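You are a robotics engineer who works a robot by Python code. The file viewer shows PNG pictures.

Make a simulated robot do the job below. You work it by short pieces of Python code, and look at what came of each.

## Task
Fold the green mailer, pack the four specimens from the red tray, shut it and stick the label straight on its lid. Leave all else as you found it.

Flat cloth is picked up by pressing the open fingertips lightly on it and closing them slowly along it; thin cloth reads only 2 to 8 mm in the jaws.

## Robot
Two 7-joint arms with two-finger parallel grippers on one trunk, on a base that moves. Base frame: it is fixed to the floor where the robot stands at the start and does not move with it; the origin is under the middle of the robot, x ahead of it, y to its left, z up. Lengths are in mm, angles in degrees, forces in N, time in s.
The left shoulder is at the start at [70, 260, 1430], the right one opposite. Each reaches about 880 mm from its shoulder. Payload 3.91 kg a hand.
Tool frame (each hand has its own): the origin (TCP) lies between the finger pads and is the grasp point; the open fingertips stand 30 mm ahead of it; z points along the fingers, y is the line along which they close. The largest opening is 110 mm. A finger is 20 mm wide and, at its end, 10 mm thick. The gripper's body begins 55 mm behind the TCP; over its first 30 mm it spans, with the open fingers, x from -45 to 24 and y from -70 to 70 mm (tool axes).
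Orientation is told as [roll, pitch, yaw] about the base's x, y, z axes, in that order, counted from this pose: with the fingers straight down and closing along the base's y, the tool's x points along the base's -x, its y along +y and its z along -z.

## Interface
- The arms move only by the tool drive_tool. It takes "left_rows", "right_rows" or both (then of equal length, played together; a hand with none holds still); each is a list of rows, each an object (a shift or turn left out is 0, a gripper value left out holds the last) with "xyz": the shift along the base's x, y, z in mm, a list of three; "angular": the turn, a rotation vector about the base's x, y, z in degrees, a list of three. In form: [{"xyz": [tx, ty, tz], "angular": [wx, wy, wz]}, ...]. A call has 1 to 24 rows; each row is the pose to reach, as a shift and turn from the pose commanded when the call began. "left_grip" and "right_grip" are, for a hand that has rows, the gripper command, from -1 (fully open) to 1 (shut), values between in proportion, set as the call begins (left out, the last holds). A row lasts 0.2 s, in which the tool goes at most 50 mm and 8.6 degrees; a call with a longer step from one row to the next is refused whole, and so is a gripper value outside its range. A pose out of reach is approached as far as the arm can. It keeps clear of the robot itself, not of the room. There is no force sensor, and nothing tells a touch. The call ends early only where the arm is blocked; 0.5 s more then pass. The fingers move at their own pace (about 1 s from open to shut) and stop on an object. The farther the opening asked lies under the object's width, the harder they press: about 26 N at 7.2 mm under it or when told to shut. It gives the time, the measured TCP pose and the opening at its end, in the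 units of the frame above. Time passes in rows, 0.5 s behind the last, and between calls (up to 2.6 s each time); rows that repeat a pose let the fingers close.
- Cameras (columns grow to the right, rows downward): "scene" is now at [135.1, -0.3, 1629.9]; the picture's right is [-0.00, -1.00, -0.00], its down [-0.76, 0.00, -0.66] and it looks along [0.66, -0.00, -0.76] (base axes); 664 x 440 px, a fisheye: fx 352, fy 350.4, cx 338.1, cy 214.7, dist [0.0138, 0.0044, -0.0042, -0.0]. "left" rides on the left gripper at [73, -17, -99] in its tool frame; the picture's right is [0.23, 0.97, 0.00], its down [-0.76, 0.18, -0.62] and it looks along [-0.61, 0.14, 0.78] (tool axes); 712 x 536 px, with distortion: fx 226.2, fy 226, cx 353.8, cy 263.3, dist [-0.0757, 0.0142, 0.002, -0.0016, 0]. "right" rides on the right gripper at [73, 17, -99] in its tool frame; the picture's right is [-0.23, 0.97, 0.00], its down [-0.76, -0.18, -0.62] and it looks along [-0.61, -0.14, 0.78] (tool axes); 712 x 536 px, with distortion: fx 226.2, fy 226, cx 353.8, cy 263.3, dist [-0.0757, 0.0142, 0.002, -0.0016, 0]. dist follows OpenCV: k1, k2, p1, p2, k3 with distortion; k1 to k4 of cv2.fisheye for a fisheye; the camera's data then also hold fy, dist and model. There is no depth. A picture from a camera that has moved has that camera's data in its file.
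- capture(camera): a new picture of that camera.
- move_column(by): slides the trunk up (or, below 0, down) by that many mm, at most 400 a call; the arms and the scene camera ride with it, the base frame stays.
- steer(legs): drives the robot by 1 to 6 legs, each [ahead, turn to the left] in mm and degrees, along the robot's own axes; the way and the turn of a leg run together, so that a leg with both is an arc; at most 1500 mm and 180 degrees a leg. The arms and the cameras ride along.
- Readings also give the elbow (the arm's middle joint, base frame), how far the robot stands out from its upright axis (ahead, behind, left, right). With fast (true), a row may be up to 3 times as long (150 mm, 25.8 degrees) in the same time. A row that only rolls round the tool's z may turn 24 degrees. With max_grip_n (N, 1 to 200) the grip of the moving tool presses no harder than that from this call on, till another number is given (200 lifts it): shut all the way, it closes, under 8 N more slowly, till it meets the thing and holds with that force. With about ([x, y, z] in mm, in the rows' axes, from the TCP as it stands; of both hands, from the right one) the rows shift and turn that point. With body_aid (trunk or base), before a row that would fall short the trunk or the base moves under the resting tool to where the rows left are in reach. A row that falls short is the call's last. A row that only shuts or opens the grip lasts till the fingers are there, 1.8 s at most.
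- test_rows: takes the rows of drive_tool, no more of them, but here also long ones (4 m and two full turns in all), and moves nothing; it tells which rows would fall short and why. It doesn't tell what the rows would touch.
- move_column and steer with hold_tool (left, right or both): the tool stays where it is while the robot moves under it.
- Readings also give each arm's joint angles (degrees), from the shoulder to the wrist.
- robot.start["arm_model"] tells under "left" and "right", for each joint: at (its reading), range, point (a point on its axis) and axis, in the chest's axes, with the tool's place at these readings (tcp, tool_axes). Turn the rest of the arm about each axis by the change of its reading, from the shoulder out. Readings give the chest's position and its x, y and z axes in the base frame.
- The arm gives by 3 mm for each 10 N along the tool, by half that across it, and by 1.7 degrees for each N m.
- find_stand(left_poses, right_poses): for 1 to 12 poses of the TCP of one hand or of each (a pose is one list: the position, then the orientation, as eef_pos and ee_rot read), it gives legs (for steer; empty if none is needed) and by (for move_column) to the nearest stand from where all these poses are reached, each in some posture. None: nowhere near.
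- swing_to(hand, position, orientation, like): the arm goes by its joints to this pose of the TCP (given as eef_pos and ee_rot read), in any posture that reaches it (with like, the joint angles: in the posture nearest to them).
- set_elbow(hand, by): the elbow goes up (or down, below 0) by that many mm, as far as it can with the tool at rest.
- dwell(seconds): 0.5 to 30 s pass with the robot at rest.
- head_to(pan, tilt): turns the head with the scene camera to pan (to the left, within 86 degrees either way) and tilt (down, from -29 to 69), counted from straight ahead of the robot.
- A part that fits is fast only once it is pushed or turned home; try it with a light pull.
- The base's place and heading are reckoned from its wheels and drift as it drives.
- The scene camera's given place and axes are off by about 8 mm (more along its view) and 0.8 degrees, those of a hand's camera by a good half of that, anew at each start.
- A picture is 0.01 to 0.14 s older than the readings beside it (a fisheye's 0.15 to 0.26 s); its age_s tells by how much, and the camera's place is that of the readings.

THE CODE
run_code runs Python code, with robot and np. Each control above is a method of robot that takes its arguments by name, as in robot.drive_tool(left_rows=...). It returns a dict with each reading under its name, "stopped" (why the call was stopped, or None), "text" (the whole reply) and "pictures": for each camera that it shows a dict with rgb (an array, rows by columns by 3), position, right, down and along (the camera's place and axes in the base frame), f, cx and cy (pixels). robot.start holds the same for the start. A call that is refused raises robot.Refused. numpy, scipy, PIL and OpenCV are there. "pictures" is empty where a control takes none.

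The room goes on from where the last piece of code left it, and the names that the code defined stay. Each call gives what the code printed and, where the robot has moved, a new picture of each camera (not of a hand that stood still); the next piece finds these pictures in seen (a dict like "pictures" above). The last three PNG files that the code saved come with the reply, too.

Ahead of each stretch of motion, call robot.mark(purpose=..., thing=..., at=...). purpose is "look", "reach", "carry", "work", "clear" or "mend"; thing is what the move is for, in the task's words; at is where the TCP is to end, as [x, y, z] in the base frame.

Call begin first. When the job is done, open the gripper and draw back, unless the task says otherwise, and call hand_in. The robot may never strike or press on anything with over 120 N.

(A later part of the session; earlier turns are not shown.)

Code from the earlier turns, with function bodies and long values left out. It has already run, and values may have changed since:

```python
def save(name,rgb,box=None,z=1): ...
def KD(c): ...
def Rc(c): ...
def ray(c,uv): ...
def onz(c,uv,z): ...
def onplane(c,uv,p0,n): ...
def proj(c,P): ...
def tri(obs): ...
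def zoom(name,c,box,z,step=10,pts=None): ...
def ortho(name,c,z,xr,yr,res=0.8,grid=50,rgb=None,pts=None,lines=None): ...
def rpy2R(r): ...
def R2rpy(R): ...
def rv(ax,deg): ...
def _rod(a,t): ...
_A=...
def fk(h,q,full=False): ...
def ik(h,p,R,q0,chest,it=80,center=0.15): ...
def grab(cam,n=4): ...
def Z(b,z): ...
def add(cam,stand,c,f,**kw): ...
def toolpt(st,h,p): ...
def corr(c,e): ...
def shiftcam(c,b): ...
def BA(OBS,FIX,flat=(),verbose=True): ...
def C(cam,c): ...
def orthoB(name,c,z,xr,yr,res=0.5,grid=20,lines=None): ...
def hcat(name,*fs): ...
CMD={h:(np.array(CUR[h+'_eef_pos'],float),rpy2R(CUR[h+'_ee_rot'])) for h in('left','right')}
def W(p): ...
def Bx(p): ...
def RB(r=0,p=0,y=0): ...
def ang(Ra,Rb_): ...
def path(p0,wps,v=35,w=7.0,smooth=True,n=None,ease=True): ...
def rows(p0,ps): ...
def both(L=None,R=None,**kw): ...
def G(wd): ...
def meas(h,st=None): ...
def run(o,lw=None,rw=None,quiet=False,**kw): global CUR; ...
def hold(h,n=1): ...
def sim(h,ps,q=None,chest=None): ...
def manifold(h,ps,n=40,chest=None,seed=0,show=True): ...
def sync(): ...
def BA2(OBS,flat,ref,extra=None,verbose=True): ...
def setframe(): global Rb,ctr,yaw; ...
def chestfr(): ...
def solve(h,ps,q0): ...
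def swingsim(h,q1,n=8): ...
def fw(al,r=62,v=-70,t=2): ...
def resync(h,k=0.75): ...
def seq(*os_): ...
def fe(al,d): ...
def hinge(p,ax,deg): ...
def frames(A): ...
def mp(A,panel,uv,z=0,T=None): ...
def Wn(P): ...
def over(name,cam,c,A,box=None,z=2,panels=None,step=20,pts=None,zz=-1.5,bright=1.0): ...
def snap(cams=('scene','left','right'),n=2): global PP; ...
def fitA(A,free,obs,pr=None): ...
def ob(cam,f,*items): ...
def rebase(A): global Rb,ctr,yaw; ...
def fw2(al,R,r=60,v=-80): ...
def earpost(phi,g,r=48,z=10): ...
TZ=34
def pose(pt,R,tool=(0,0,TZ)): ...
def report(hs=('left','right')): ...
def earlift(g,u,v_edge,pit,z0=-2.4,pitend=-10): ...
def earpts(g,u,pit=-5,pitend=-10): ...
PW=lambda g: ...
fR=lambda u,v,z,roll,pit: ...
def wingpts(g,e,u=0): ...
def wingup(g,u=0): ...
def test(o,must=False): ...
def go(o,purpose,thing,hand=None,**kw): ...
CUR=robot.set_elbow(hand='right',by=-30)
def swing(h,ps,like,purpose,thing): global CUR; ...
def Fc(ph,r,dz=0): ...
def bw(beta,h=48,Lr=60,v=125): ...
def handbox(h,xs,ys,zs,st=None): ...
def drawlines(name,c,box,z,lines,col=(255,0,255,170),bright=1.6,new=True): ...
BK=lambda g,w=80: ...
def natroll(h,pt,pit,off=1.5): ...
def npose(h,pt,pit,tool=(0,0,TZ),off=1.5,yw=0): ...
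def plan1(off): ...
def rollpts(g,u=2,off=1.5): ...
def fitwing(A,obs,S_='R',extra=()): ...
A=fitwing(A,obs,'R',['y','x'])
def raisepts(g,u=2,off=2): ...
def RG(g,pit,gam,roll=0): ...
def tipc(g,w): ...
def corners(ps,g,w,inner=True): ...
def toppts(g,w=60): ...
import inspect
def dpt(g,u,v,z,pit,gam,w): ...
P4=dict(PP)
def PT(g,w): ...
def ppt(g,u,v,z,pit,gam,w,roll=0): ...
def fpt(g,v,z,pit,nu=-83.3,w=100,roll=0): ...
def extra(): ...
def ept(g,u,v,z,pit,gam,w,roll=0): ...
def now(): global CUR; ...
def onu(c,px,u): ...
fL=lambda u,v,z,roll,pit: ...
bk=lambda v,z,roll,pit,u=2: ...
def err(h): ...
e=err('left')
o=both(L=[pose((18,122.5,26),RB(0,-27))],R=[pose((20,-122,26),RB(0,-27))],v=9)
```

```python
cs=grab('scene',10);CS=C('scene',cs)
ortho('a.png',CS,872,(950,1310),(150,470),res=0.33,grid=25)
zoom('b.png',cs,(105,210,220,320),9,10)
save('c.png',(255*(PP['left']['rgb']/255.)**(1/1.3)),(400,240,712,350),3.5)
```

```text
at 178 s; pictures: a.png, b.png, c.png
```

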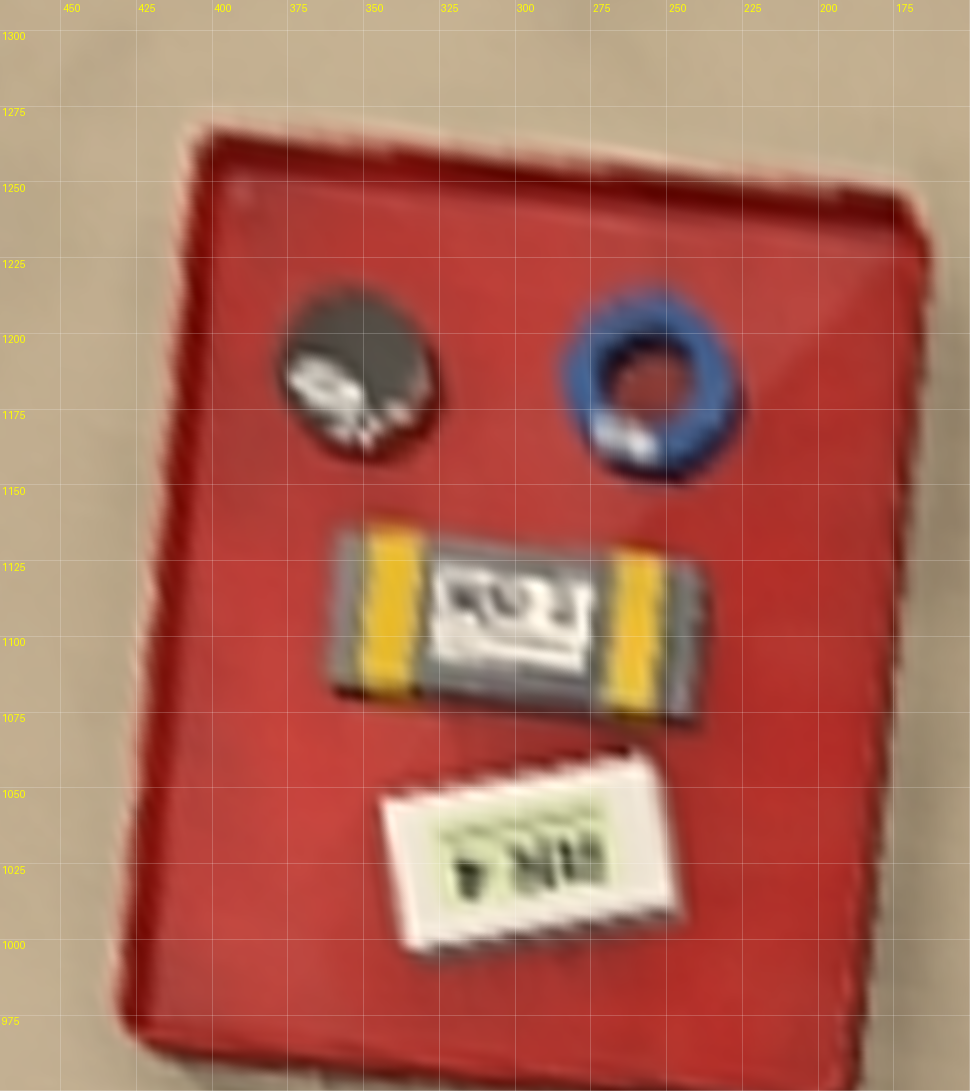

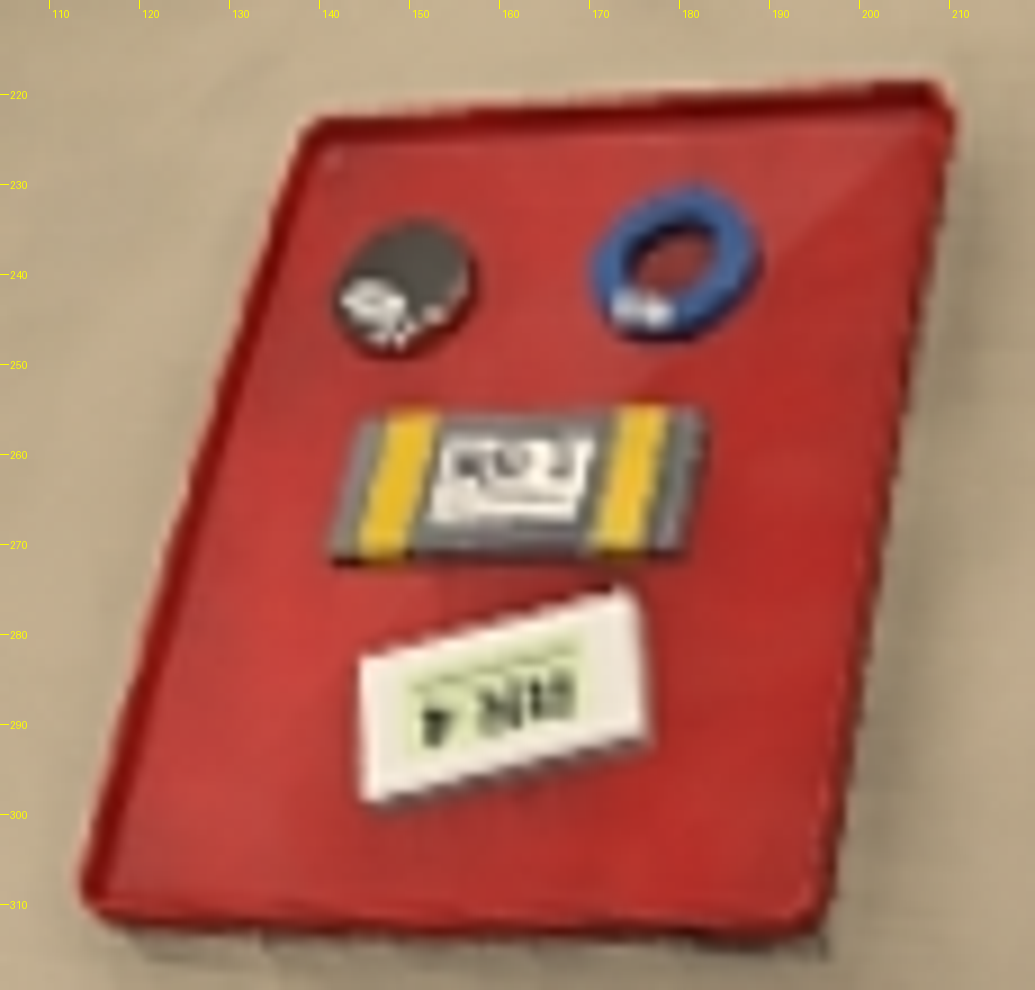

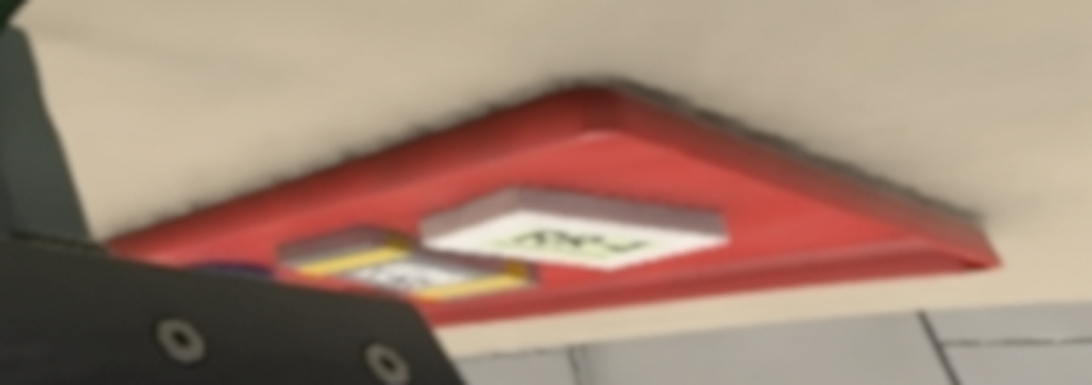

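```python
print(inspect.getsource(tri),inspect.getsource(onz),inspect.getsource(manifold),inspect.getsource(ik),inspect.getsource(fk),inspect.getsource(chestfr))
CL=C('left',PP['left']);fl=Z((400,240),3.5);fs=Z((105,210),9)
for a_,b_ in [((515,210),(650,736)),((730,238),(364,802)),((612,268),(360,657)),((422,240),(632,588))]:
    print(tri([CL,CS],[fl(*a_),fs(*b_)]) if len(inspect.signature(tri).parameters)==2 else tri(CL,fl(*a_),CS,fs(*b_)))
print(robot.start['arm_model']['left'])
```

```text
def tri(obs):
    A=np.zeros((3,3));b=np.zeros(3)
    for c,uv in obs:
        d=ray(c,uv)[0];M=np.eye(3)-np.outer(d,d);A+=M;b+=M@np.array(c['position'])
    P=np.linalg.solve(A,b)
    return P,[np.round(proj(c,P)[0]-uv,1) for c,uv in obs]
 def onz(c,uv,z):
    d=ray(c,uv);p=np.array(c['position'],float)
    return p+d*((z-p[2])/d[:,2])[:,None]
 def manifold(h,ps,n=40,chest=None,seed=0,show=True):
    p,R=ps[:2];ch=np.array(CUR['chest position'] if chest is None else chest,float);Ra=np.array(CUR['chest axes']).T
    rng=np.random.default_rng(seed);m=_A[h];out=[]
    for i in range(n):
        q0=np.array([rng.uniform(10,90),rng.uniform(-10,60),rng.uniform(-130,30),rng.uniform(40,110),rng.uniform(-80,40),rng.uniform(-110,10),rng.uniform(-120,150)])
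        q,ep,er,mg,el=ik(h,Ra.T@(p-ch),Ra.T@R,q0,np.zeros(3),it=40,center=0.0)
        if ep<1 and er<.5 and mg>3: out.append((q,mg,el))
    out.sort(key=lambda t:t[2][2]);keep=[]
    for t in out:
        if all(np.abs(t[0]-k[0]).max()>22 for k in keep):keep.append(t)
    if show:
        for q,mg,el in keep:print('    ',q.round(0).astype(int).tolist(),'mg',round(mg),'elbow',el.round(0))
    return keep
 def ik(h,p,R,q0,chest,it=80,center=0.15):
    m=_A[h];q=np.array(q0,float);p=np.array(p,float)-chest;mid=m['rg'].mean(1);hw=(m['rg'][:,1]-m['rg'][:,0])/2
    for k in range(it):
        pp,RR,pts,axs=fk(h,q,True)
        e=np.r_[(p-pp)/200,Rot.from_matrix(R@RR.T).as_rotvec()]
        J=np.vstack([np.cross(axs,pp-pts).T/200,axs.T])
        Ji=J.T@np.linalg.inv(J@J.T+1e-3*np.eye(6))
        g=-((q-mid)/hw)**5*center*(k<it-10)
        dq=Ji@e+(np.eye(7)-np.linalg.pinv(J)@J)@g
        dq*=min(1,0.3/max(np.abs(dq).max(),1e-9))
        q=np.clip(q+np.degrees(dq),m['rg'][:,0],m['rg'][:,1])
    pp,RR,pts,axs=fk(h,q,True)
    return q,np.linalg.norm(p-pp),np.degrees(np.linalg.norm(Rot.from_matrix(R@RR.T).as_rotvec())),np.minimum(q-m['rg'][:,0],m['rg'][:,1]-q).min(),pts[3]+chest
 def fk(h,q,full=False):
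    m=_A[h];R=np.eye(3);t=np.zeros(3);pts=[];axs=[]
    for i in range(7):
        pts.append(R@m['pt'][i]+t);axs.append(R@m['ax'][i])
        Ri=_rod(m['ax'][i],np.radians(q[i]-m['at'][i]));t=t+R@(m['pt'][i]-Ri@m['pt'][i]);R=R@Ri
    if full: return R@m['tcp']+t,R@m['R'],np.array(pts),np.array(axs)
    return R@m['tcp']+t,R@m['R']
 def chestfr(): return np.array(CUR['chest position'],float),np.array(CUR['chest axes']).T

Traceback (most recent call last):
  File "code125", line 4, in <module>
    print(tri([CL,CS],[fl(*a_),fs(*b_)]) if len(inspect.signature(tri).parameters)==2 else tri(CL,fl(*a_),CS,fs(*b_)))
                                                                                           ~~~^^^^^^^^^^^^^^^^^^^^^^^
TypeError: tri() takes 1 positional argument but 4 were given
at 178 s; pictures: none, as the robot has not moved
```

```python
for a_,b_ in [((515,210),(650,736)),((730,238),(364,802)),((612,268),(360,657)),((422,240),(632,588))]:
    print(tri([(CL,np.array(fl(*a_))),(CS,np.array(fs(*b_)))]))
P,_=tri([(CL,np.array(fl(515,210))),(CS,np.array(fs(650,736)))])
d=ray(CL,fl(510,187))[0];t=np.linalg.norm((P-CL['position'])[:2])/np.linalg.norm(d[:2]);print('bottom',CL['position']+d*t)
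print(_A['left']['rg'],_A['left']['pt'].round(0))
print(CUR['chest position'],CUR['robot x, y, heading'])
save('a.png',cs['rgb'],None,1.6)
```

```text
(array([1008.9,  243.8,  874.8]), [array([ 0.4, -0.2]), array([ 0.1, -0.2])])
(array([994. , 333.9, 875.6]), [array([-0.4,  0.2]), array([-0. ,  0.2])])
(array([1041.5,  341.4,  877.7]), [array([-1. ,  0.4]), array([-0.2,  0.5])])
(array([1058.9,  255.2,  874.1]), [array([-0.8,  0.3]), array([-0.2,  0.3])])
bottom [1009.2  243.6  866.4]
[[ -66.  170.]
 [ -23.  147.]
 [-147.  147.]
 [   2.  144.]
 [ -84.   84.]
 [-115.  115.]
 [-172.  172.]] [[  70.  188.    0.]
 [  70.  260.    0.]
 [ 114.  247. -104.]
 [ 245.  211. -333.]
 [ 472.  174. -292.]
 [ 542.  150. -268.]
 [ 542.  150. -323.]]
[418.8, -63.3, 1429.1] [420.9, -62.5, -9.7]
at 178 s; pictures: a.png
```

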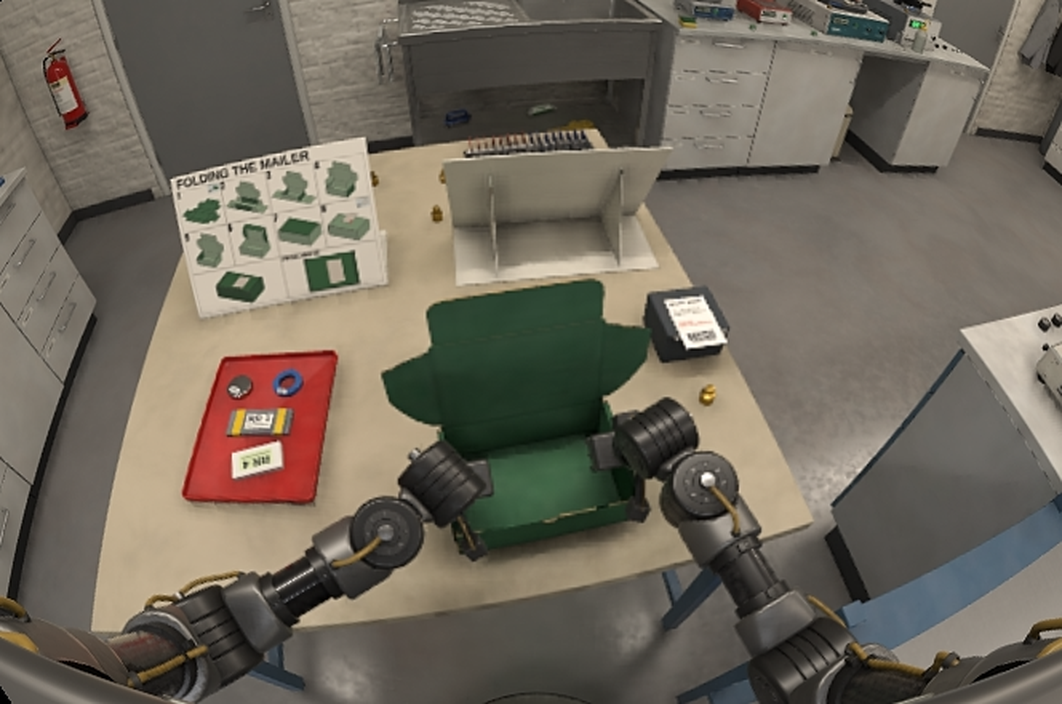

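```python
zoom('a.png',cs,(395,170,465,235),14,10)
ortho('b.png',CS,950,(1060,1280),(-560,-360),res=0.25,grid=25)
save('c.png',(255*(P4['right']['rgb']/255.)**(1/1.6)),(170,240,330,330),6)
```

```text
at 178 s; pictures: a.png, b.png, c.png
```

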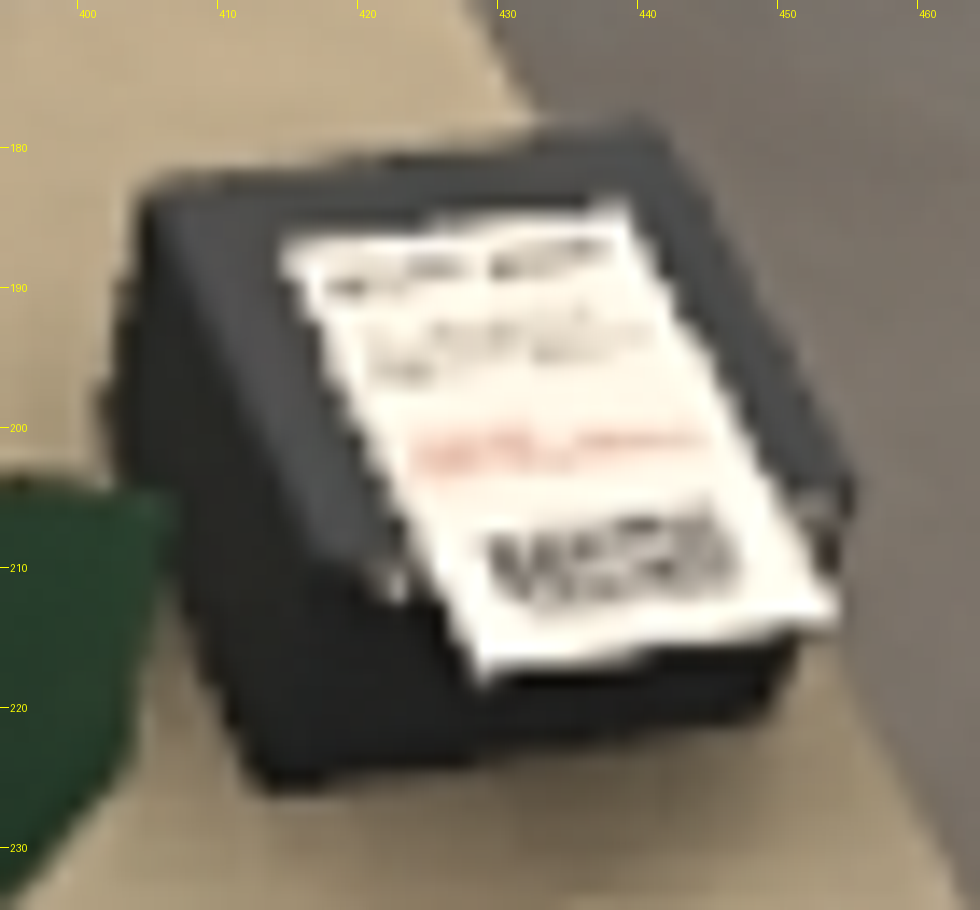

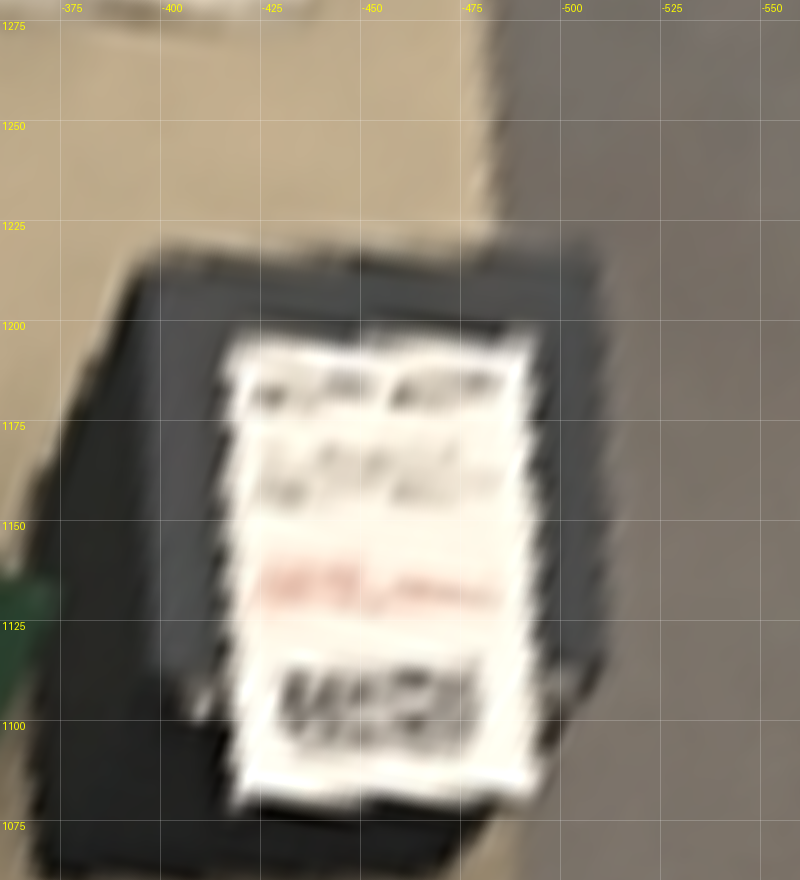

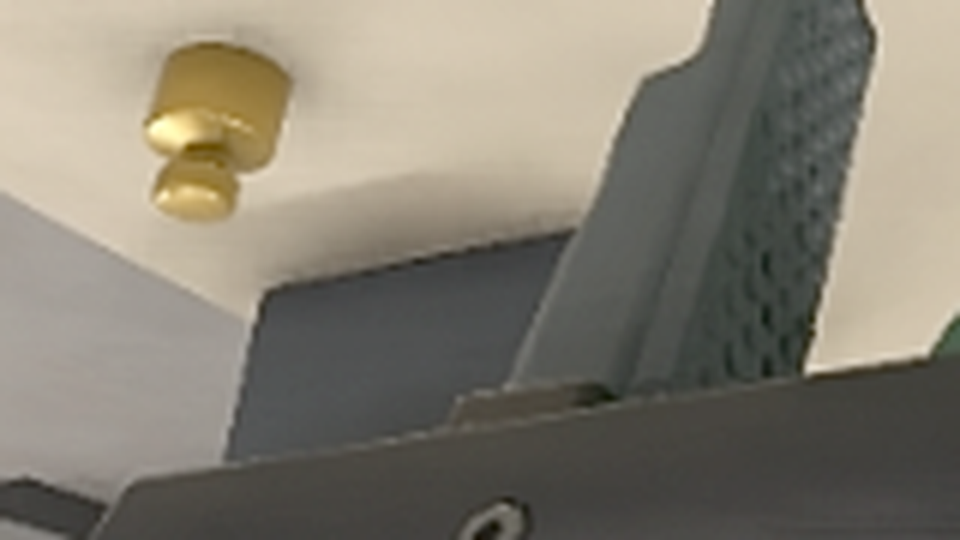

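```python
def TP(p,R,tool=(0,0,TZ)): return (np.array(p,float)-R@np.array(tool,float),R)
def RH(yw,pit,roll=0): return rpy2R((0,0,yw))@rpy2R((roll,pit,0))
def RT(yw,az,tilt):
    "hand yaw yw, fingers tilted by tilt toward azimuth az"
    return rv((np.sin(np.radians(az)),-np.cos(np.radians(az)),0),tilt)@rpy2R((0,0,yw))
print(RT(10,10,15).round(2),RH(10,-15).round(2))
c0=np.array([420.9,-62.5,0])
def emu(ps,dh):
    Rz=rv((0,0,1),-dh);return (Rz@(ps[0]-c0)+c0,Rz@ps[1])
def tst(h,pl,dh=0):
    pl=[emu(p,dh) for p in pl]
    t=robot.test_rows(**{h+'_rows':rows(CMD[h],pl)});print(t['text'][:700]);return t
hi=lambda u,v,yw,az=-35,z=105,t=20:TP(W((u,v,z)),RT(yw,az,t))
def cyc(pk,ywp,tp,pl,ywl,azp):
    azl=-42
    return [TP((pk[0]-25,pk[1]-10,925),RT(ywp,azp,max(tp,12))),TP((*pk,869),RH(ywp,-tp)),TP((pk[0]-25,pk[1]-10,925),RT(ywp,azp,max(tp,12))),TP((930,80,975),RT((ywp+ywl)/2,-10,24)),hi(pl[0],pl[1]+10,ywl,azl),TP(W((*pl,5)),RH(ywl,-tp)),hi(pl[0],pl[1]+10,ywl,azl),TP((930,80,975),RT((ywp+ywl)/2,-10,24))]
start=[TP((930,80,975),RT(0,-10,24))]
for dh in(-17,):
    print('ring');tst('left',start+cyc((1184,255),10,15,(-25,-62),-40,10),dh)
    print('disc');tst('left',start+cyc((1188,352),20,15,(40,-55),-35,20),dh)
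    print('RR4');tst('left',start+cyc((1026,294),9.4,10,(42,40),2.5,20),dh)
    print('RR1a');tst('left',start+cyc((1104,300),-95,0,(-28,35),-87.5,18),dh)
    print('RR1b');tst('left',start+cyc((1104,300),85,0,(-28,35),92.5,18),dh)
```

```text
[[-0.9 -0.2  0.2]
 [-0.2  1.   0. ]
 [-0.3 -0.  -1. ]] [[ 0.9 -0.2 -0.2]
 [ 0.2  1.  -0. ]
 [ 0.3  0.   1. ]]
ring
left hand would fall short: row 3, 4, 7, 8 (row 3: the arm is stretched; short by 68.0 mm and 96.0 degrees; another posture of the arm reaches the last pose; with body_aid the robot looks for a place from which the rows are in reach)
disc
left hand would fall short: row 3, 4, 7, 8 (row 3: the arm is stretched; short by 72.0 mm and 100.0 degrees; another posture of the arm reaches the last pose; with body_aid the robot looks for a place from which the rows are in reach)
RR4
left hand would fall short: row 3, 4, 5, 6, 7, 8, 9 (row 3: the arm would meet the robot's body; short by 109.0 mm and 151.0 degrees; another posture of the arm reaches the last pose; with body_aid the robot looks for a place from which the rows are in reach)
RR1a
left hand would fall short: row 3, 4, 5, 7, 8 (row 3: the arm is stretched; short by 82.0 mm and 124.0 degrees; another posture of the arm reaches the last pose; with body_aid the robot looks for a place from which the rows are in reach)
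RR1b
left hand would fall short: row 3, 4, 7, 8 (row 3: the arm is stretched; short by 60.0 mm and 91.0 degrees; another posture of the arm reaches the last pose; with body_aid the robot looks for a place from which the rows are in reach)
at 178 s; pictures: scene
```

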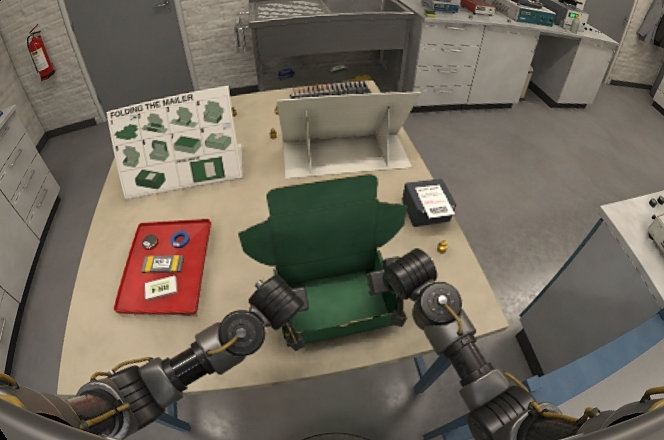

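```python
def RH(yw,pit,roll=0): return rv((0,0,1),yw)@rpy2R((roll,pit,0))
print(np.abs(RT(10,10,15)-RH(10,-15)).max())
for dh in(-17,):
    print('ring');tst('left',start+cyc((1184,255),10,15,(-25,-62),-40,10),dh)
    print('disc');tst('left',start+cyc((1188,352),20,15,(40,-55),-35,20),dh)
    print('RR4');tst('left',start+cyc((1026,294),9.4,10,(42,40),2.5,20),dh)
    print('RR1a');tst('left',start+cyc((1104,300),-95,0,(-28,35),-87.5,18),dh)
    print('RR1b');tst('left',start+cyc((1104,300),85,0,(-28,35),92.5,18),dh)
```

```text
1.1102230246251565e-16
ring
every row is in reach
disc
every row is in reach
RR4
every row is in reach
RR1a
every row is in reach
RR1b
every row is in reach
at 178 s; pictures: scene
```

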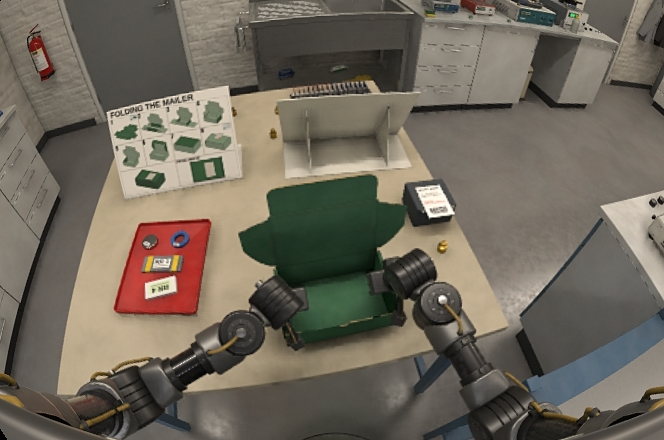

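```python
for dh in(0,-10):
    print(dh)
    tst('left',start+cyc((1184,255),10,20,(-20,-62),-40,10),dh)
    tst('left',start+cyc((1188,352),20,20,(40,-55),-35,20),dh)
    tst('left',start+cyc((1026,294),9.4,10,(42,40),2.5,20),dh)
    tst('left',start+cyc((1104,300),-95,0,(-28,35),-87.5,18),dh)
def chestfr2(dh,dz=0,dx=0,dy=0):
    ch,Ra=chestfr();Rz=rv((0,0,1),dh);return Rz@(ch-c0)+c0+[dx,dy,dz],Rz@Ra
def solve2(h,ps,q0,dh,dz=0,dx=0,dy=0,center=0.05):
    ch,Ra=chestfr2(dh,dz,dx,dy);q,ep,er,mg,el=ik(h,Ra.T@(ps[0]-ch),Ra.T@ps[1],q0,np.zeros(3),it=60,center=center);return q,round(ep+er,1),round(mg),(ch+Ra@el).round(0)
def RS(g,roll,gam=90,pit=0,yw=0): return RB(0,0,yw)@rpy2R((0,0,0)).T@rv((1,0,0),-g*roll)@rpy2R((0,pit,0))@rv((0,0,1),-g*gam)
for g,h in((-1,'right'),(1,'left')):
  for gam in(90,-90):
    for dh in (0,13):
      q=np.array(CUR[h+'_joint angles']);
      for pt in[(75,g*170,165),(45,g*118,165),(70,g*60,165)]:
        for t in (0.33,0.66,1):
            if pt[1]==g*170: q=solve2(h,pose(pt,RS(g,60*t,gam*t,-25*(1-t))),q,dh)[0]
        r=solve2(h,pose(pt,RS(g,60,gam)),q,dh);q=r[0];print(h,gam,dh,pt,q.round(0),r[1:])
print(RS(-1,60).round(2),RS(1,60).round(2))
```

```text
0
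left hand would fall short: row 6, 7, 8 (row 6: the arm would meet the other arm; short by 10.0 mm and 1.0 degrees; another posture of the arm reaches the last pose; with body_aid the robot looks for a place from which the rows are in reach)
left hand would fall short: row 3, 6, 7, 8, 9 (row 3: the arm is stretched; short by 7.0 mm and 0.0 degrees; another posture of the arm reaches the last pose; with body_aid the robot looks for a place from which the rows are in reach)
left hand would fall short: row 7 (row 7: the arm would meet the robot's body; short by 23.0 mm and 3.0 degrees; another posture of the arm reaches the last pose; with body_aid the robot looks for a place from which the rows are in reach)
every row is in reach
-10
every row is in reach
every row is in reach
every row is in reach
every row is in reach
right 90 0 (75, -170, 165) [  62.   -3.   46.   19.   43. -107.   20.] (np.float64(0.0), 8, array([ 780., -396., 1267.]))
right 90 0 (45, -118, 165) [ 66.  -3.  52.   5.  80. -96. -14.] (np.float64(0.0), 3, array([ 792., -397., 1295.]))
right 90 0 (70, -60, 165) [ 66. -10.  58.   9.  72. -89.  -4.] (np.float64(0.0), 7, array([ 796., -356., 1293.]))
right 90 13 (75, -170, 165) [  48.   -4.   63.   62.    4. -115.   51.] (np.float64(57.0), 0, array([ 792., -304., 1184.]))
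right 90 13 (45, -118, 165) [  44.  -14.   63.   76.    3. -115.   53.] (np.float64(75.6), 0, array([ 768., -244., 1169.]))
right 90 13 (70, -60, 165) [  45.  -19.   60.   73.    4. -115.   56.] (np.float64(45.4), 0, array([ 766., -211., 1178.]))
right -90 0 (75, -170, 165) [  58.    3.   67.   12.  -45. -102.  -82.] (np.float64(0.0), 10, array([ 752., -438., 1238.]))
right -90 0 (45, -118, 165) [ 55.   5.  61.   4. -79. -93. -49.] (np.float64(0.0), 2, array([ 744., -445., 1229.]))
right -90 0 (70, -60, 165) [ 55.  -3.  58.   9. -72. -89. -53.] (np.float64(0.0), 7, array([ 756., -397., 1226.]))
right -90 13 (75, -170, 165) [  50.   -5.   71.   62.   -8. -115. -120.] (np.float64(57.3), 0, array([ 798., -300., 1192.]))
right -90 13 (45, -118, 165) [  46.  -14.   68.   76.   -4. -115. -123.] (np.float64(75.6), 0, array([ 774., -240., 1176.]))
right -90 13 (70, -60, 165) [  46.  -19.   65.   73.   -3. -115. -119.] (np.float64(45.2), 0, array([ 770., -207., 1185.]))
left 90 0 (75, 170, 165) [  41.  -23.   63.   88.   10. -115.   55.] (np.float64(47.2), 0, array([ 752.,   18., 1166.]))
left 90 0 (45, 118, 165) [  32.  -23.   46.   94.   30. -115.   47.] (np.float64(81.7), 0, array([ 713.,   20., 1137.]))
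left 90 0 (70, 60, 165) [  34.  -23.   34.   83.   52. -115.   35.] (np.float64(44.1), 0, array([ 725.,   13., 1148.]))
left 90 13 (75, 170, 165) [  40.  -23.   38.   71.   38. -115.   39.] (np.float64(31.0), 0, array([ 728.,   83., 1171.]))
left 90 13 (45, 118, 165) [  33.  -23.   25.   76.   53. -115.   33.] (np.float64(72.6), 0, array([ 699.,   76., 1149.]))
left 90 13 (70, 60, 165) [  44.  -23.   28.   57.   77. -111.   11.] (np.float64(82.6), 0, array([ 747.,   80., 1193.]))
left -90 0 (75, 170, 165) [  42.  -23.   67.   89.    4. -115. -122.] (np.float64(54.0), 0, array([ 759.,   18., 1171.]))
left -90 0 (45, 118, 165) [  33.  -23.   48.   95.   26. -115. -132.] (np.float64(91.0), 0, array([ 717.,   20., 1139.]))
left -90 0 (70, 60, 165) [  34.  -23.   36.   84.   49. -115. -143.] (np.float64(51.9), 0, array([ 726.,   14., 1148.]))
left -90 13 (75, 170, 165) [  40.  -23.   42.   72.   30. -115. -136.] (np.float64(46.7), 0, array([ 729.,   84., 1171.]))
left -90 13 (45, 118, 165) [  33.  -23.   27.   77.   50. -115. -145.] (np.float64(81.0), 0, array([ 699.,   77., 1148.]))
left -90 13 (70, 60, 165) [  41.  -23.   29.   62.   67. -110. -160.] (np.float64(102.6), 0, array([ 736.,   79., 1181.]))
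[[-0.   1.  -0. ]
 [ 0.5  0.1  0.9]
 [ 0.9  0.  -0.5]] [[ 0.  -1.   0. ]
 [-0.5 -0.1 -0.9]
 [ 0.9 -0.  -0.5]]
at 178 s; pictures: scene
```

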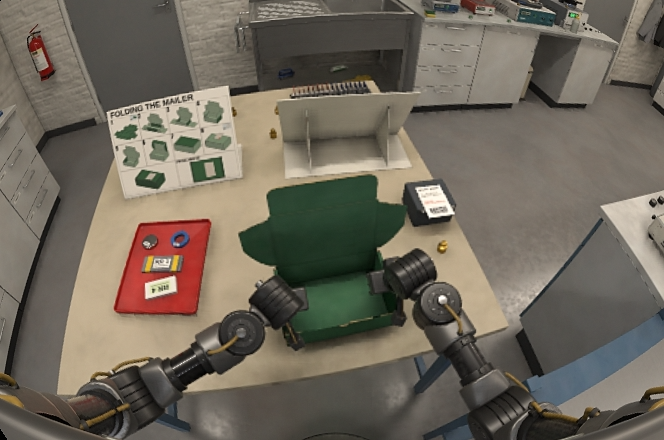

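```python
def manif2(h,ps,dh=0,dz=0,dx=0,dy=0,n=60,seed=0):
    ch,Ra=chestfr2(dh,dz,dx,dy);rng=np.random.default_rng(seed);out=[]
    for i in range(n):
        q0=np.array([rng.uniform(0,90),rng.uniform(-10,80),rng.uniform(-140,60),rng.uniform(20,110),rng.uniform(-80,80),rng.uniform(-110,110),rng.uniform(-150,150)])
        q,ep,er,mg,el=ik(h,Ra.T@(ps[0]-ch),Ra.T@ps[1],q0,np.zeros(3),it=35,center=0.0)
        if ep<1 and er<.5 and mg>4: out.append((q,mg,ch+Ra@el))
    out.sort(key=lambda t:t[2][2]);keep=[]
    for t in out:
        if all(np.abs(t[0]-k[0]).max()>25 for k in keep):keep.append(t)
    for q,mg,el in keep:print('    ',q.round(0).astype(int).tolist(),'mg',round(mg),'elbow',el.round(0))
    return keep
for g,h in((-1,'right'),(1,'left')):
    for yw in(0,20):
      for pt in[(75,g*170,165),(70,g*60,165)]:
        print(h,yw,pt);manif2(h,pose(pt,rv((0,0,1),g*yw)@RS(g,60,90)),n=40)
```

```text
right 0 (75, -170, 165)
     [57, 1, 69, 18, -43, -106, 96] mg 9 elbow [ 754. -422. 1232.]
     [62, 12, -124, 8, 45, 87, -82] mg 6 elbow [ 752. -440. 1237.]
     [59, -5, 45, 26, 37, -111, 26] mg 4 elbow [ 774. -381. 1250.]
     [72, 12, -116, 20, -42, 79, -159] mg 13 elbow [ 780. -445. 1298.]
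     [73, 20, -119, 37, -16, 72, -135] mg 28 elbow [ 765. -494. 1311.]
right 0 (70, -60, 165)
     [65, -11, 54, 12, 72, -93, -4] mg 10 elbow [ 795. -348. 1289.]
     [68, 13, -88, 37, -58, 49, -165] mg 7 elbow [ 777. -446. 1290.]
     [73, 18, -111, 53, -21, 54, -134] mg 36 elbow [ 771. -481. 1313.]
     [77, 17, -128, 54, 6, 54, -113] mg 19 elbow [ 776. -480. 1326.]
right 20 (75, -170, 165)
     [53, 28, -51, 51, -67, 22, -166] mg 6 elbow [ 701. -534. 1239.]
     [60, 33, -76, 60, -45, 34, -148] mg 24 elbow [ 698. -563. 1270.]
     [69, 35, -103, 65, -17, 40, -128] mg 44 elbow [ 707. -575. 1308.]
     [78, 31, -131, 65, 16, 40, -105] mg 16 elbow [ 730. -563. 1342.]
right 20 (70, -60, 165)
     [42, 17, -31, 63, -71, -2, -162] mg 10 elbow [ 689. -472. 1177.]
     [51, 26, -61, 70, -49, 15, -146] mg 26 elbow [ 697. -521. 1221.]
     [67, 30, -100, 75, -17, 24, -124] mg 47 elbow [ 724. -545. 1291.]
left 0 (75, 170, 165)
     [32, 36, -26, 79, -71, 8, -157] mg 13 elbow [ 755.  356. 1176.]
     [42, 46, -56, 85, -47, 19, -145] mg 27 elbow [ 775.  398. 1234.]
     [56, 50, -85, 87, -25, 25, -134] mg 38 elbow [ 799.  410. 1285.]
     [74, 48, -119, 88, 0, 27, -120] mg 28 elbow [ 832.  397. 1340.]
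left 0 (70, 60, 165)
     [33, 21, -22, 78, -73, -7, -157] mg 11 elbow [ 768.  266. 1143.]
     [42, 33, -52, 83, -49, 7, -143] mg 29 elbow [ 798.  322. 1197.]
     [57, 38, -83, 86, -26, 14, -130] mg 42 elbow [ 831.  342. 1258.]
     [69, 38, -108, 87, -6, 16, -118] mg 39 elbow [ 858.  334. 1309.]
left 20 (75, 170, 165)
     [15, 23, 2, 96, -74, -18, -149] mg 10 elbow [ 675.  305. 1100.]
     [18, 39, -23, 99, -50, -7, -140] mg 32 elbow [ 692.  384. 1151.]
     [31, 50, -52, 101, -29, -2, -131] mg 41 elbow [ 728.  427. 1215.]
     [49, 55, -84, 102, -10, 0, -122] mg 42 elbow [ 767.  437. 1274.]
     [74, 51, -126, 102, 14, 0, -111] mg 21 elbow [ 821.  413. 1342.]
left 20 (70, 60, 165)
     [18, 3, 8, 93, -78, -36, -157] mg 6 elbow [ 678.  177. 1078.]
     [22, 25, -27, 97, -50, -20, -142] mg 30 elbow [ 714.  298. 1117.]
     [37, 38, -59, 99, -27, -13, -129] mg 43 elbow [ 768.  354. 1187.]
     [57, 41, -94, 100, -5, -11, -116] mg 44 elbow [ 822.  361. 1262.]
     [76, 36, -127, 100, 15, -12, -105] mg 20 elbow [ 869.  328. 1332.]
at 178 s; pictures: none, as the robot has not moved
```

```python
park=pose((15,-240,125),RB(0,-30))
def tst2(pl):
    t=robot.test_rows(left_rows=rows(CMD['left'],[CMD['left']]+pl),right_rows=rows(CMD['right'],[park]*(len(pl)+1)));print('  ',t['text'][:260])
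for yw,pit,u,v in[(-5,12,42,45),(-8,15,40,48),(-5,18,42,48),(-12,15,38,45),(2.7,15,42,50)]:
    print(yw,pit,u,v);tst2(start+cyc((1026,294),9.4,pit,(u,v),yw,20))
print('ring');tst2(start+cyc((1184,255),10,20,(-20,-62),-40,10))
for t in (22,24):
    print('disc',t);tst2(start+cyc((1188,352),15,t,(40,-55),-35,15))
print('RR1');tst2(start+cyc((1104,300),-95,0,(-28,35),-87.5,10));tst2(start+cyc((1104,300),85,0,(-28,35),92.5,10))
```

```text
-5 12 42 45
   every row is in reach
-8 15 40 48
   every row is in reach
-5 18 42 48
   every row is in reach
-12 15 38 45
   every row is in reach
2.7 15 42 50
   every row is in reach
ring
   every row is in reach
disc 22
   every row is in reach
disc 24
   left hand would fall short: row 7, 8, 9 (row 7: the arm would meet the robot's body; short by 60.0 mm and 5.0 degrees; another posture of the arm reaches the last pose; with body_aid the robot looks for a place from which the rows are in reach)
RR1
   every row is in reach
   left hand would fall short: row 8 (row 8: the arm would meet the robot's body; short by 23.0 mm and 5.0 degrees; another posture of the arm reaches the last pose; with body_aid the robot looks for a place from which the rows are in reach)
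at 178 s; pictures: scene
```

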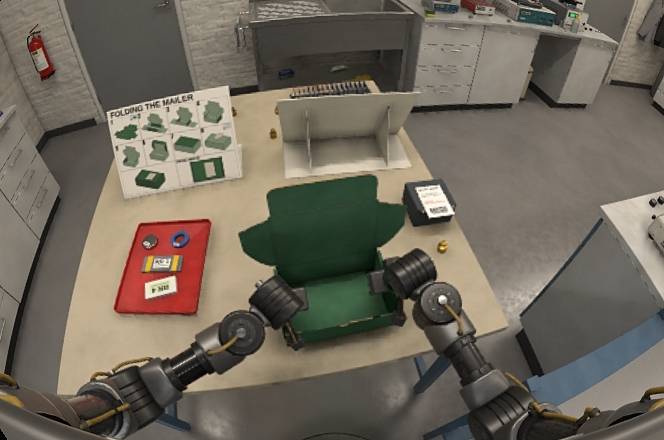

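```python
o1=both(L=[pose((16,122.5,92),RB(0,-29))],R=[pose((18,-122,92),RB(0,-29))],v=30,ease=False)
o1['left']=[pose((17.5,122.5,38),RB(0,-27.3))]+o1['left'];o1['right']=[pose((19.5,-122,38),RB(0,-27.3))]+o1['right']
L=path(CMD['left'],[pose((17,123,60),RB(0,-28)),pose((12,128,96),RB(0,-29)),TP((950,110,965),RT(5,-3,27)),TP((1040,260,950),RT(12,10,25)),TP((1165,346,912),RT(15,15,23))],v=44)
R=path(CMD['right'],[pose((19,-122,60),RB(0,-28)),pose((16,-127,96),RB(0,-29)),park],v=36)
o=seq({'left':L,'right':R})
go(o,'reach','disc specimen in the red tray',hand='left',lw=40)
snap(n=4)
CL=C('left',PP['left'])
ortho('a.png',CL,875,(1060,1280),(200,420),res=0.22,grid=25)
save('b.png',PP['left']['rgb'],None,1.5)
```

```text
15 rows: every row is in reach
right tip(box) [  16.5 -240.3  126.6] rpy [  0.  -30.2   0. ] err [ 1.4 -0.3  1.6] 0.2 w 30.0 q [14, -9, 12, 104, -20, -88, -6]
left tip(box) [262.5 480.4  51.1] rpy [ -0.2 -23.   12.3] err [ 0.3 -1.9 -2.2] 0.2 w 39.6 q [36, 13, 22, 52, 6, -66, -6]
at 182 s; pictures: scene, right, left, a.png, b.png
```

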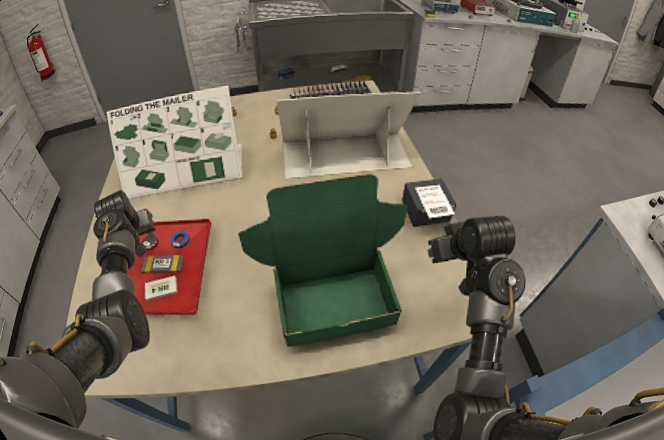

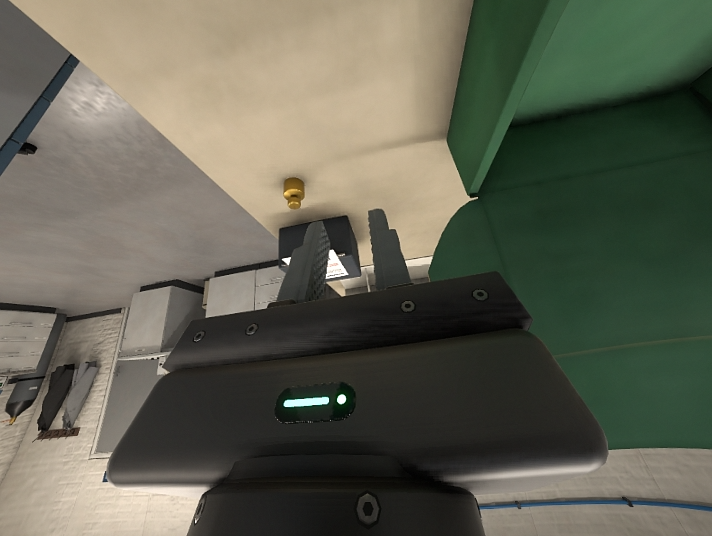

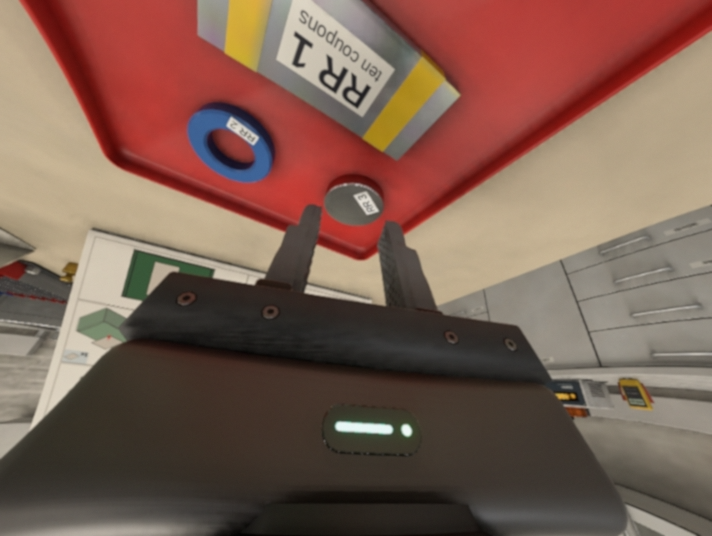

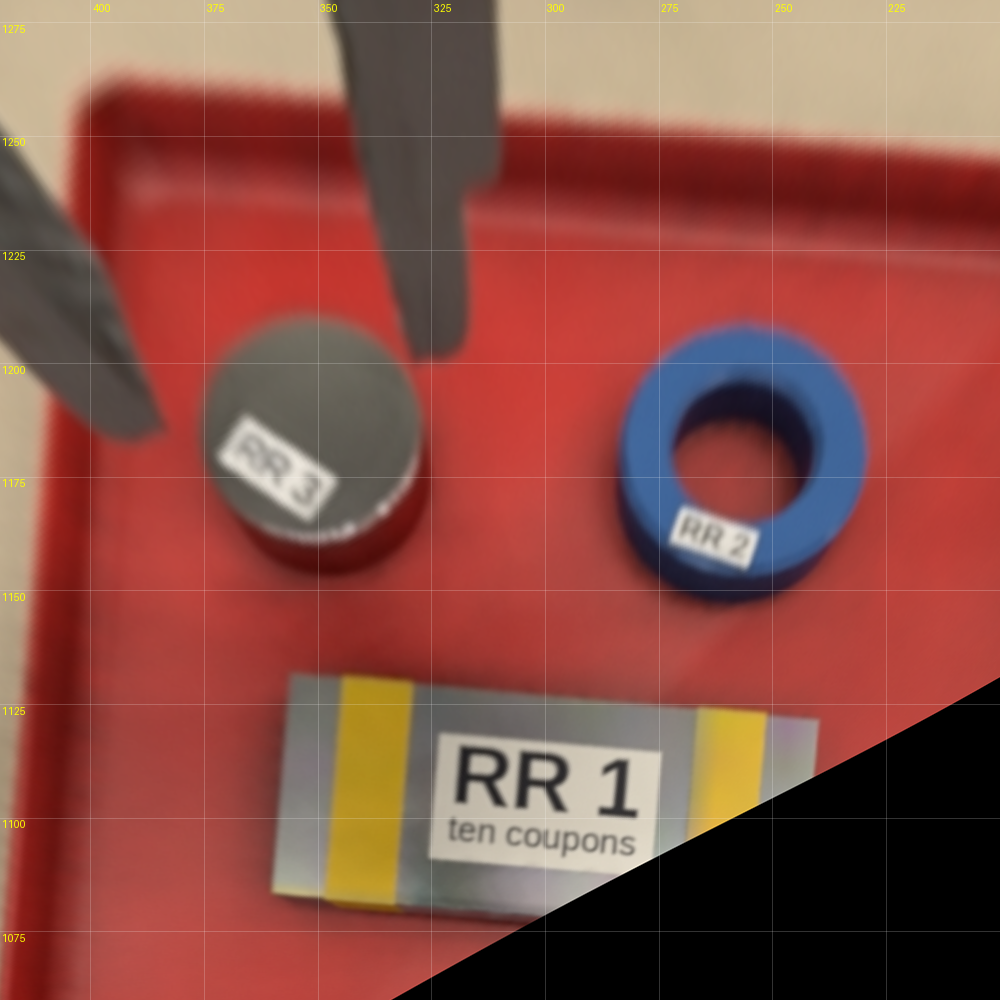

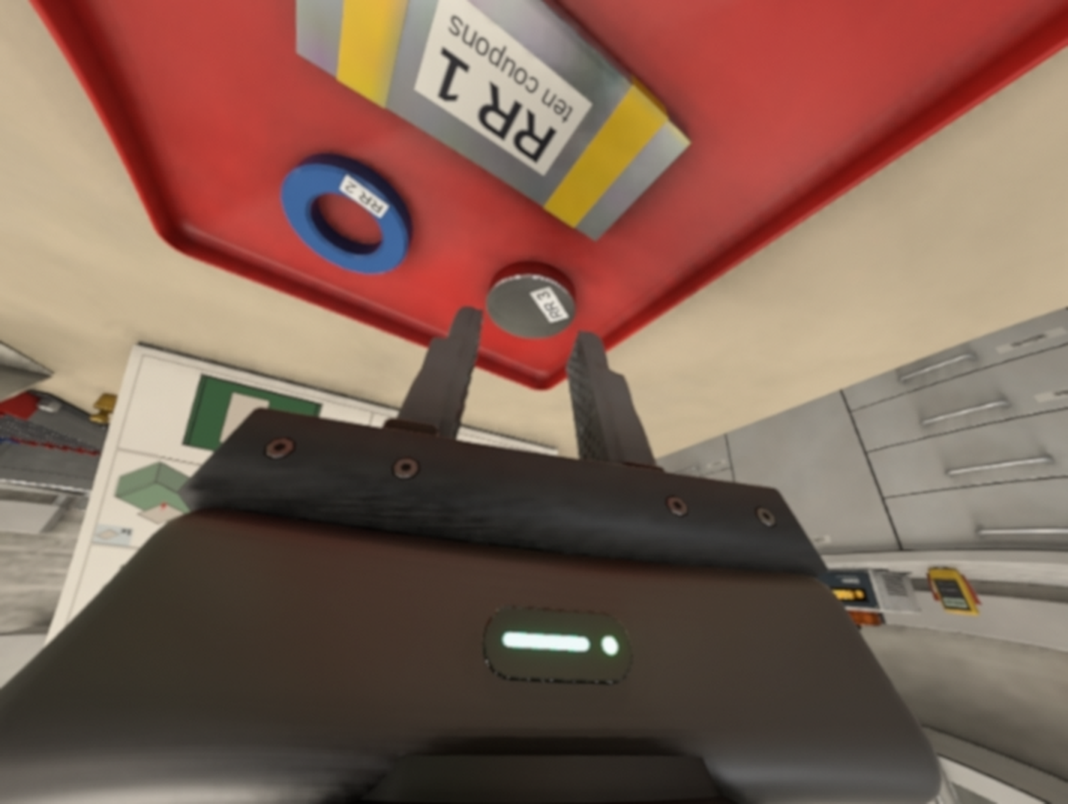

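```python
fl=Z((0,0),1.5)
for a_,b_ in [((596,241),(360,418)),((297,55),(697,410)),((690,143),(330,552)),((532,306),(406,280)),((346,216),(676,257))]:
    print(tri([(CL,np.array(fl(*a_))),(CS,np.array(fs(*b_)))]))
print(CL['position'])
for z in (868,871,874):
    P=onz(CL,np.array([fl(596,241),fl(297,55),fl(690,143)]),z);print(z,P.round(1).tolist(),np.linalg.norm(P[0]-P[1]).round(1),np.linalg.norm(P[0]-P[2]).round(1))
cam=CL['position']
def re(x,y,z): return (cam+(np.array([x,y,875])-cam)*(z-cam[2])/(875-cam[2])).round(1)
for z in (870,873):print('disc',re(1185.5,351.5,z),'ring',re(1181,256,z))
zoom('a.png',PP['left'],(170,90,400,240),4.5,10)
```

```text
(array([1126.6,  352.1,  883.9]), [array([-0.2,  0. ]), array([-0.,  0.])])
(array([1122.3,  239.8,  874.3]), [array([ 0.2, -0.4]), array([ 0. , -0.1])])
(array([1084. ,  359.9,  874.6]), [array([-0.4, -0.2]), array([-0.1,  0. ])])
(array([1198.9,  358. ,  859.7]), [array([0. , 1.4]), array([0.2, 0.4])])
(array([1182.6,  254.2,  870.8]), [array([-0.8,  4.1]), array([0.2, 1. ])])
[1056.   298.8 1004. ]
868 [[1135.8, 359.2, 868.0], [1125.8, 236.9, 868.0], [1085.4, 363.3, 868.0]] 122.8 50.6
871 [[1134.1, 357.9, 871.0], [1124.2, 238.3, 871.0], [1084.8, 361.9, 871.0]] 120.1 49.5
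874 [[1132.3, 356.6, 874.0], [1122.7, 239.6, 874.0], [1084.1, 360.4, 874.0]] 117.4 48.4
disc [1190.5  353.5  870. ] ring [1185.8  254.3  870. ]
disc [1187.5  352.3  873. ] ring [1182.9  255.3  873. ]
at 182 s; pictures: a.png
```

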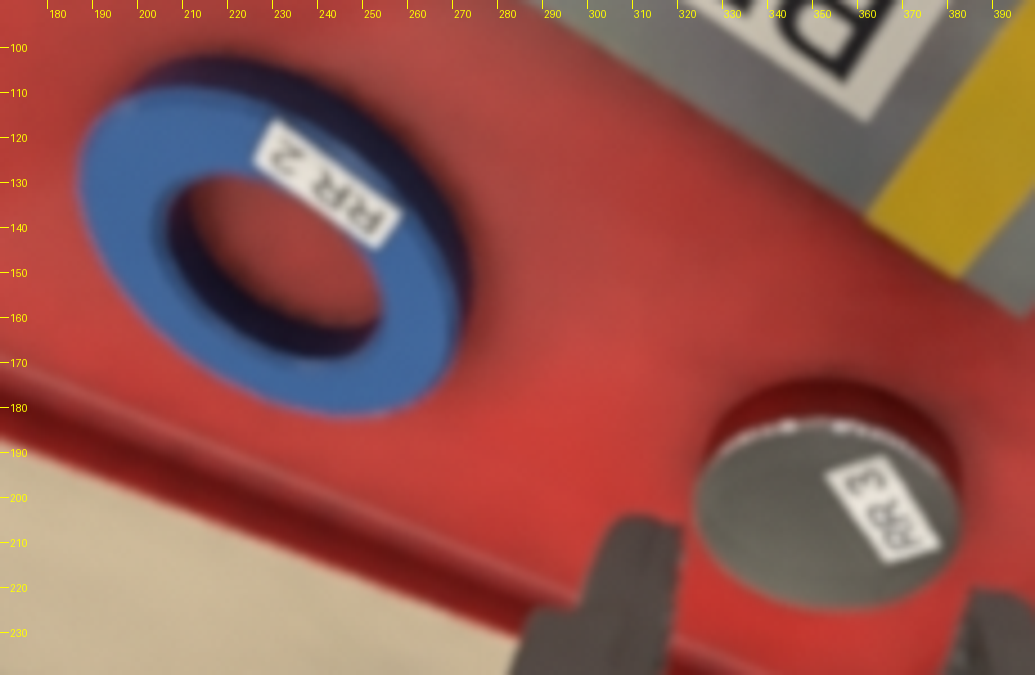

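```python
def fwd(yw): return np.array([np.cos(np.radians(yw)),np.sin(np.radians(yw)),0])
pk=np.array([1188.5,352.7,866])+4*fwd(13)
gp=TP(pk,RH(13,-22))
o=both(L=[TP(pk+[-4,-1,18],RH(13,-22)),gp+(9,)],v=16)
def carry(pk,ywp,tp,pl,ywl,zt=4.5,azl=-42,azp=12,zc=108):
    Rl=RH(ywl,-tp)
    return [TP(pk+[-4,-1,16],RH(ywp,-tp))+(14,),TP(pk+[-35,-20,62],RT(ywp,azp,max(tp,12)))+(30,),TP((935,95,975),RT((ywp+ywl)/2,-10,25)),TP(W((min(pl[0],15),pl[1]*0.5+35,zc)),RT(ywl,azl,max(tp,20))),TP(W((pl[0]-4,pl[1]+6,55)),RT(ywl,azl,max(tp,15)) if abs(ywl-azl)<30 else RH(ywl,-tp))+(26,),TP(W((*pl,18)),Rl)+(18,),TP(W((*pl,zt)),Rl)+(8,)]
plD=(38+3,-72-2.5)
cw=carry(pk,13,22,plD,-38)
rc=path(gp,cw,v=46)
test({'left':o['left']+rc},True)
for q in rc: print(Bx(q[0]+q[1]@[0,0,TZ]).round(0),end=' ')
go(o,'reach','disc specimen in the red tray',lw=63)
go(hold('left',1),'carry','disc specimen',lw=0)
save('b.png',grab('left',2)['rgb'],(230,120,480,320),4)
```

```text
33 rows: left hand would fall short: row 4, 5 (row 4: the arm is stretched; short by 6.0 mm and 0.0 degrees; another posture of the arm reaches the last pose; with body_aid the robot looks for a place from which the rows are in reach)
Traceback (most recent call last):
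  File "code135", line 11, in <module>
    test({'left':o['left']+rc},True)
    ~~~~^^^^^^^^^^^^^^^^^^^^^^^^^^^^
  File "code52", line 6, in test
    if must and not ok: raise RuntimeError('not in reach')
                        ^^^^^^^^^^^^^^^^^^^^^^^^^^^^^^^^^^
RuntimeError: not in reach
at 182 s; pictures: scene
```

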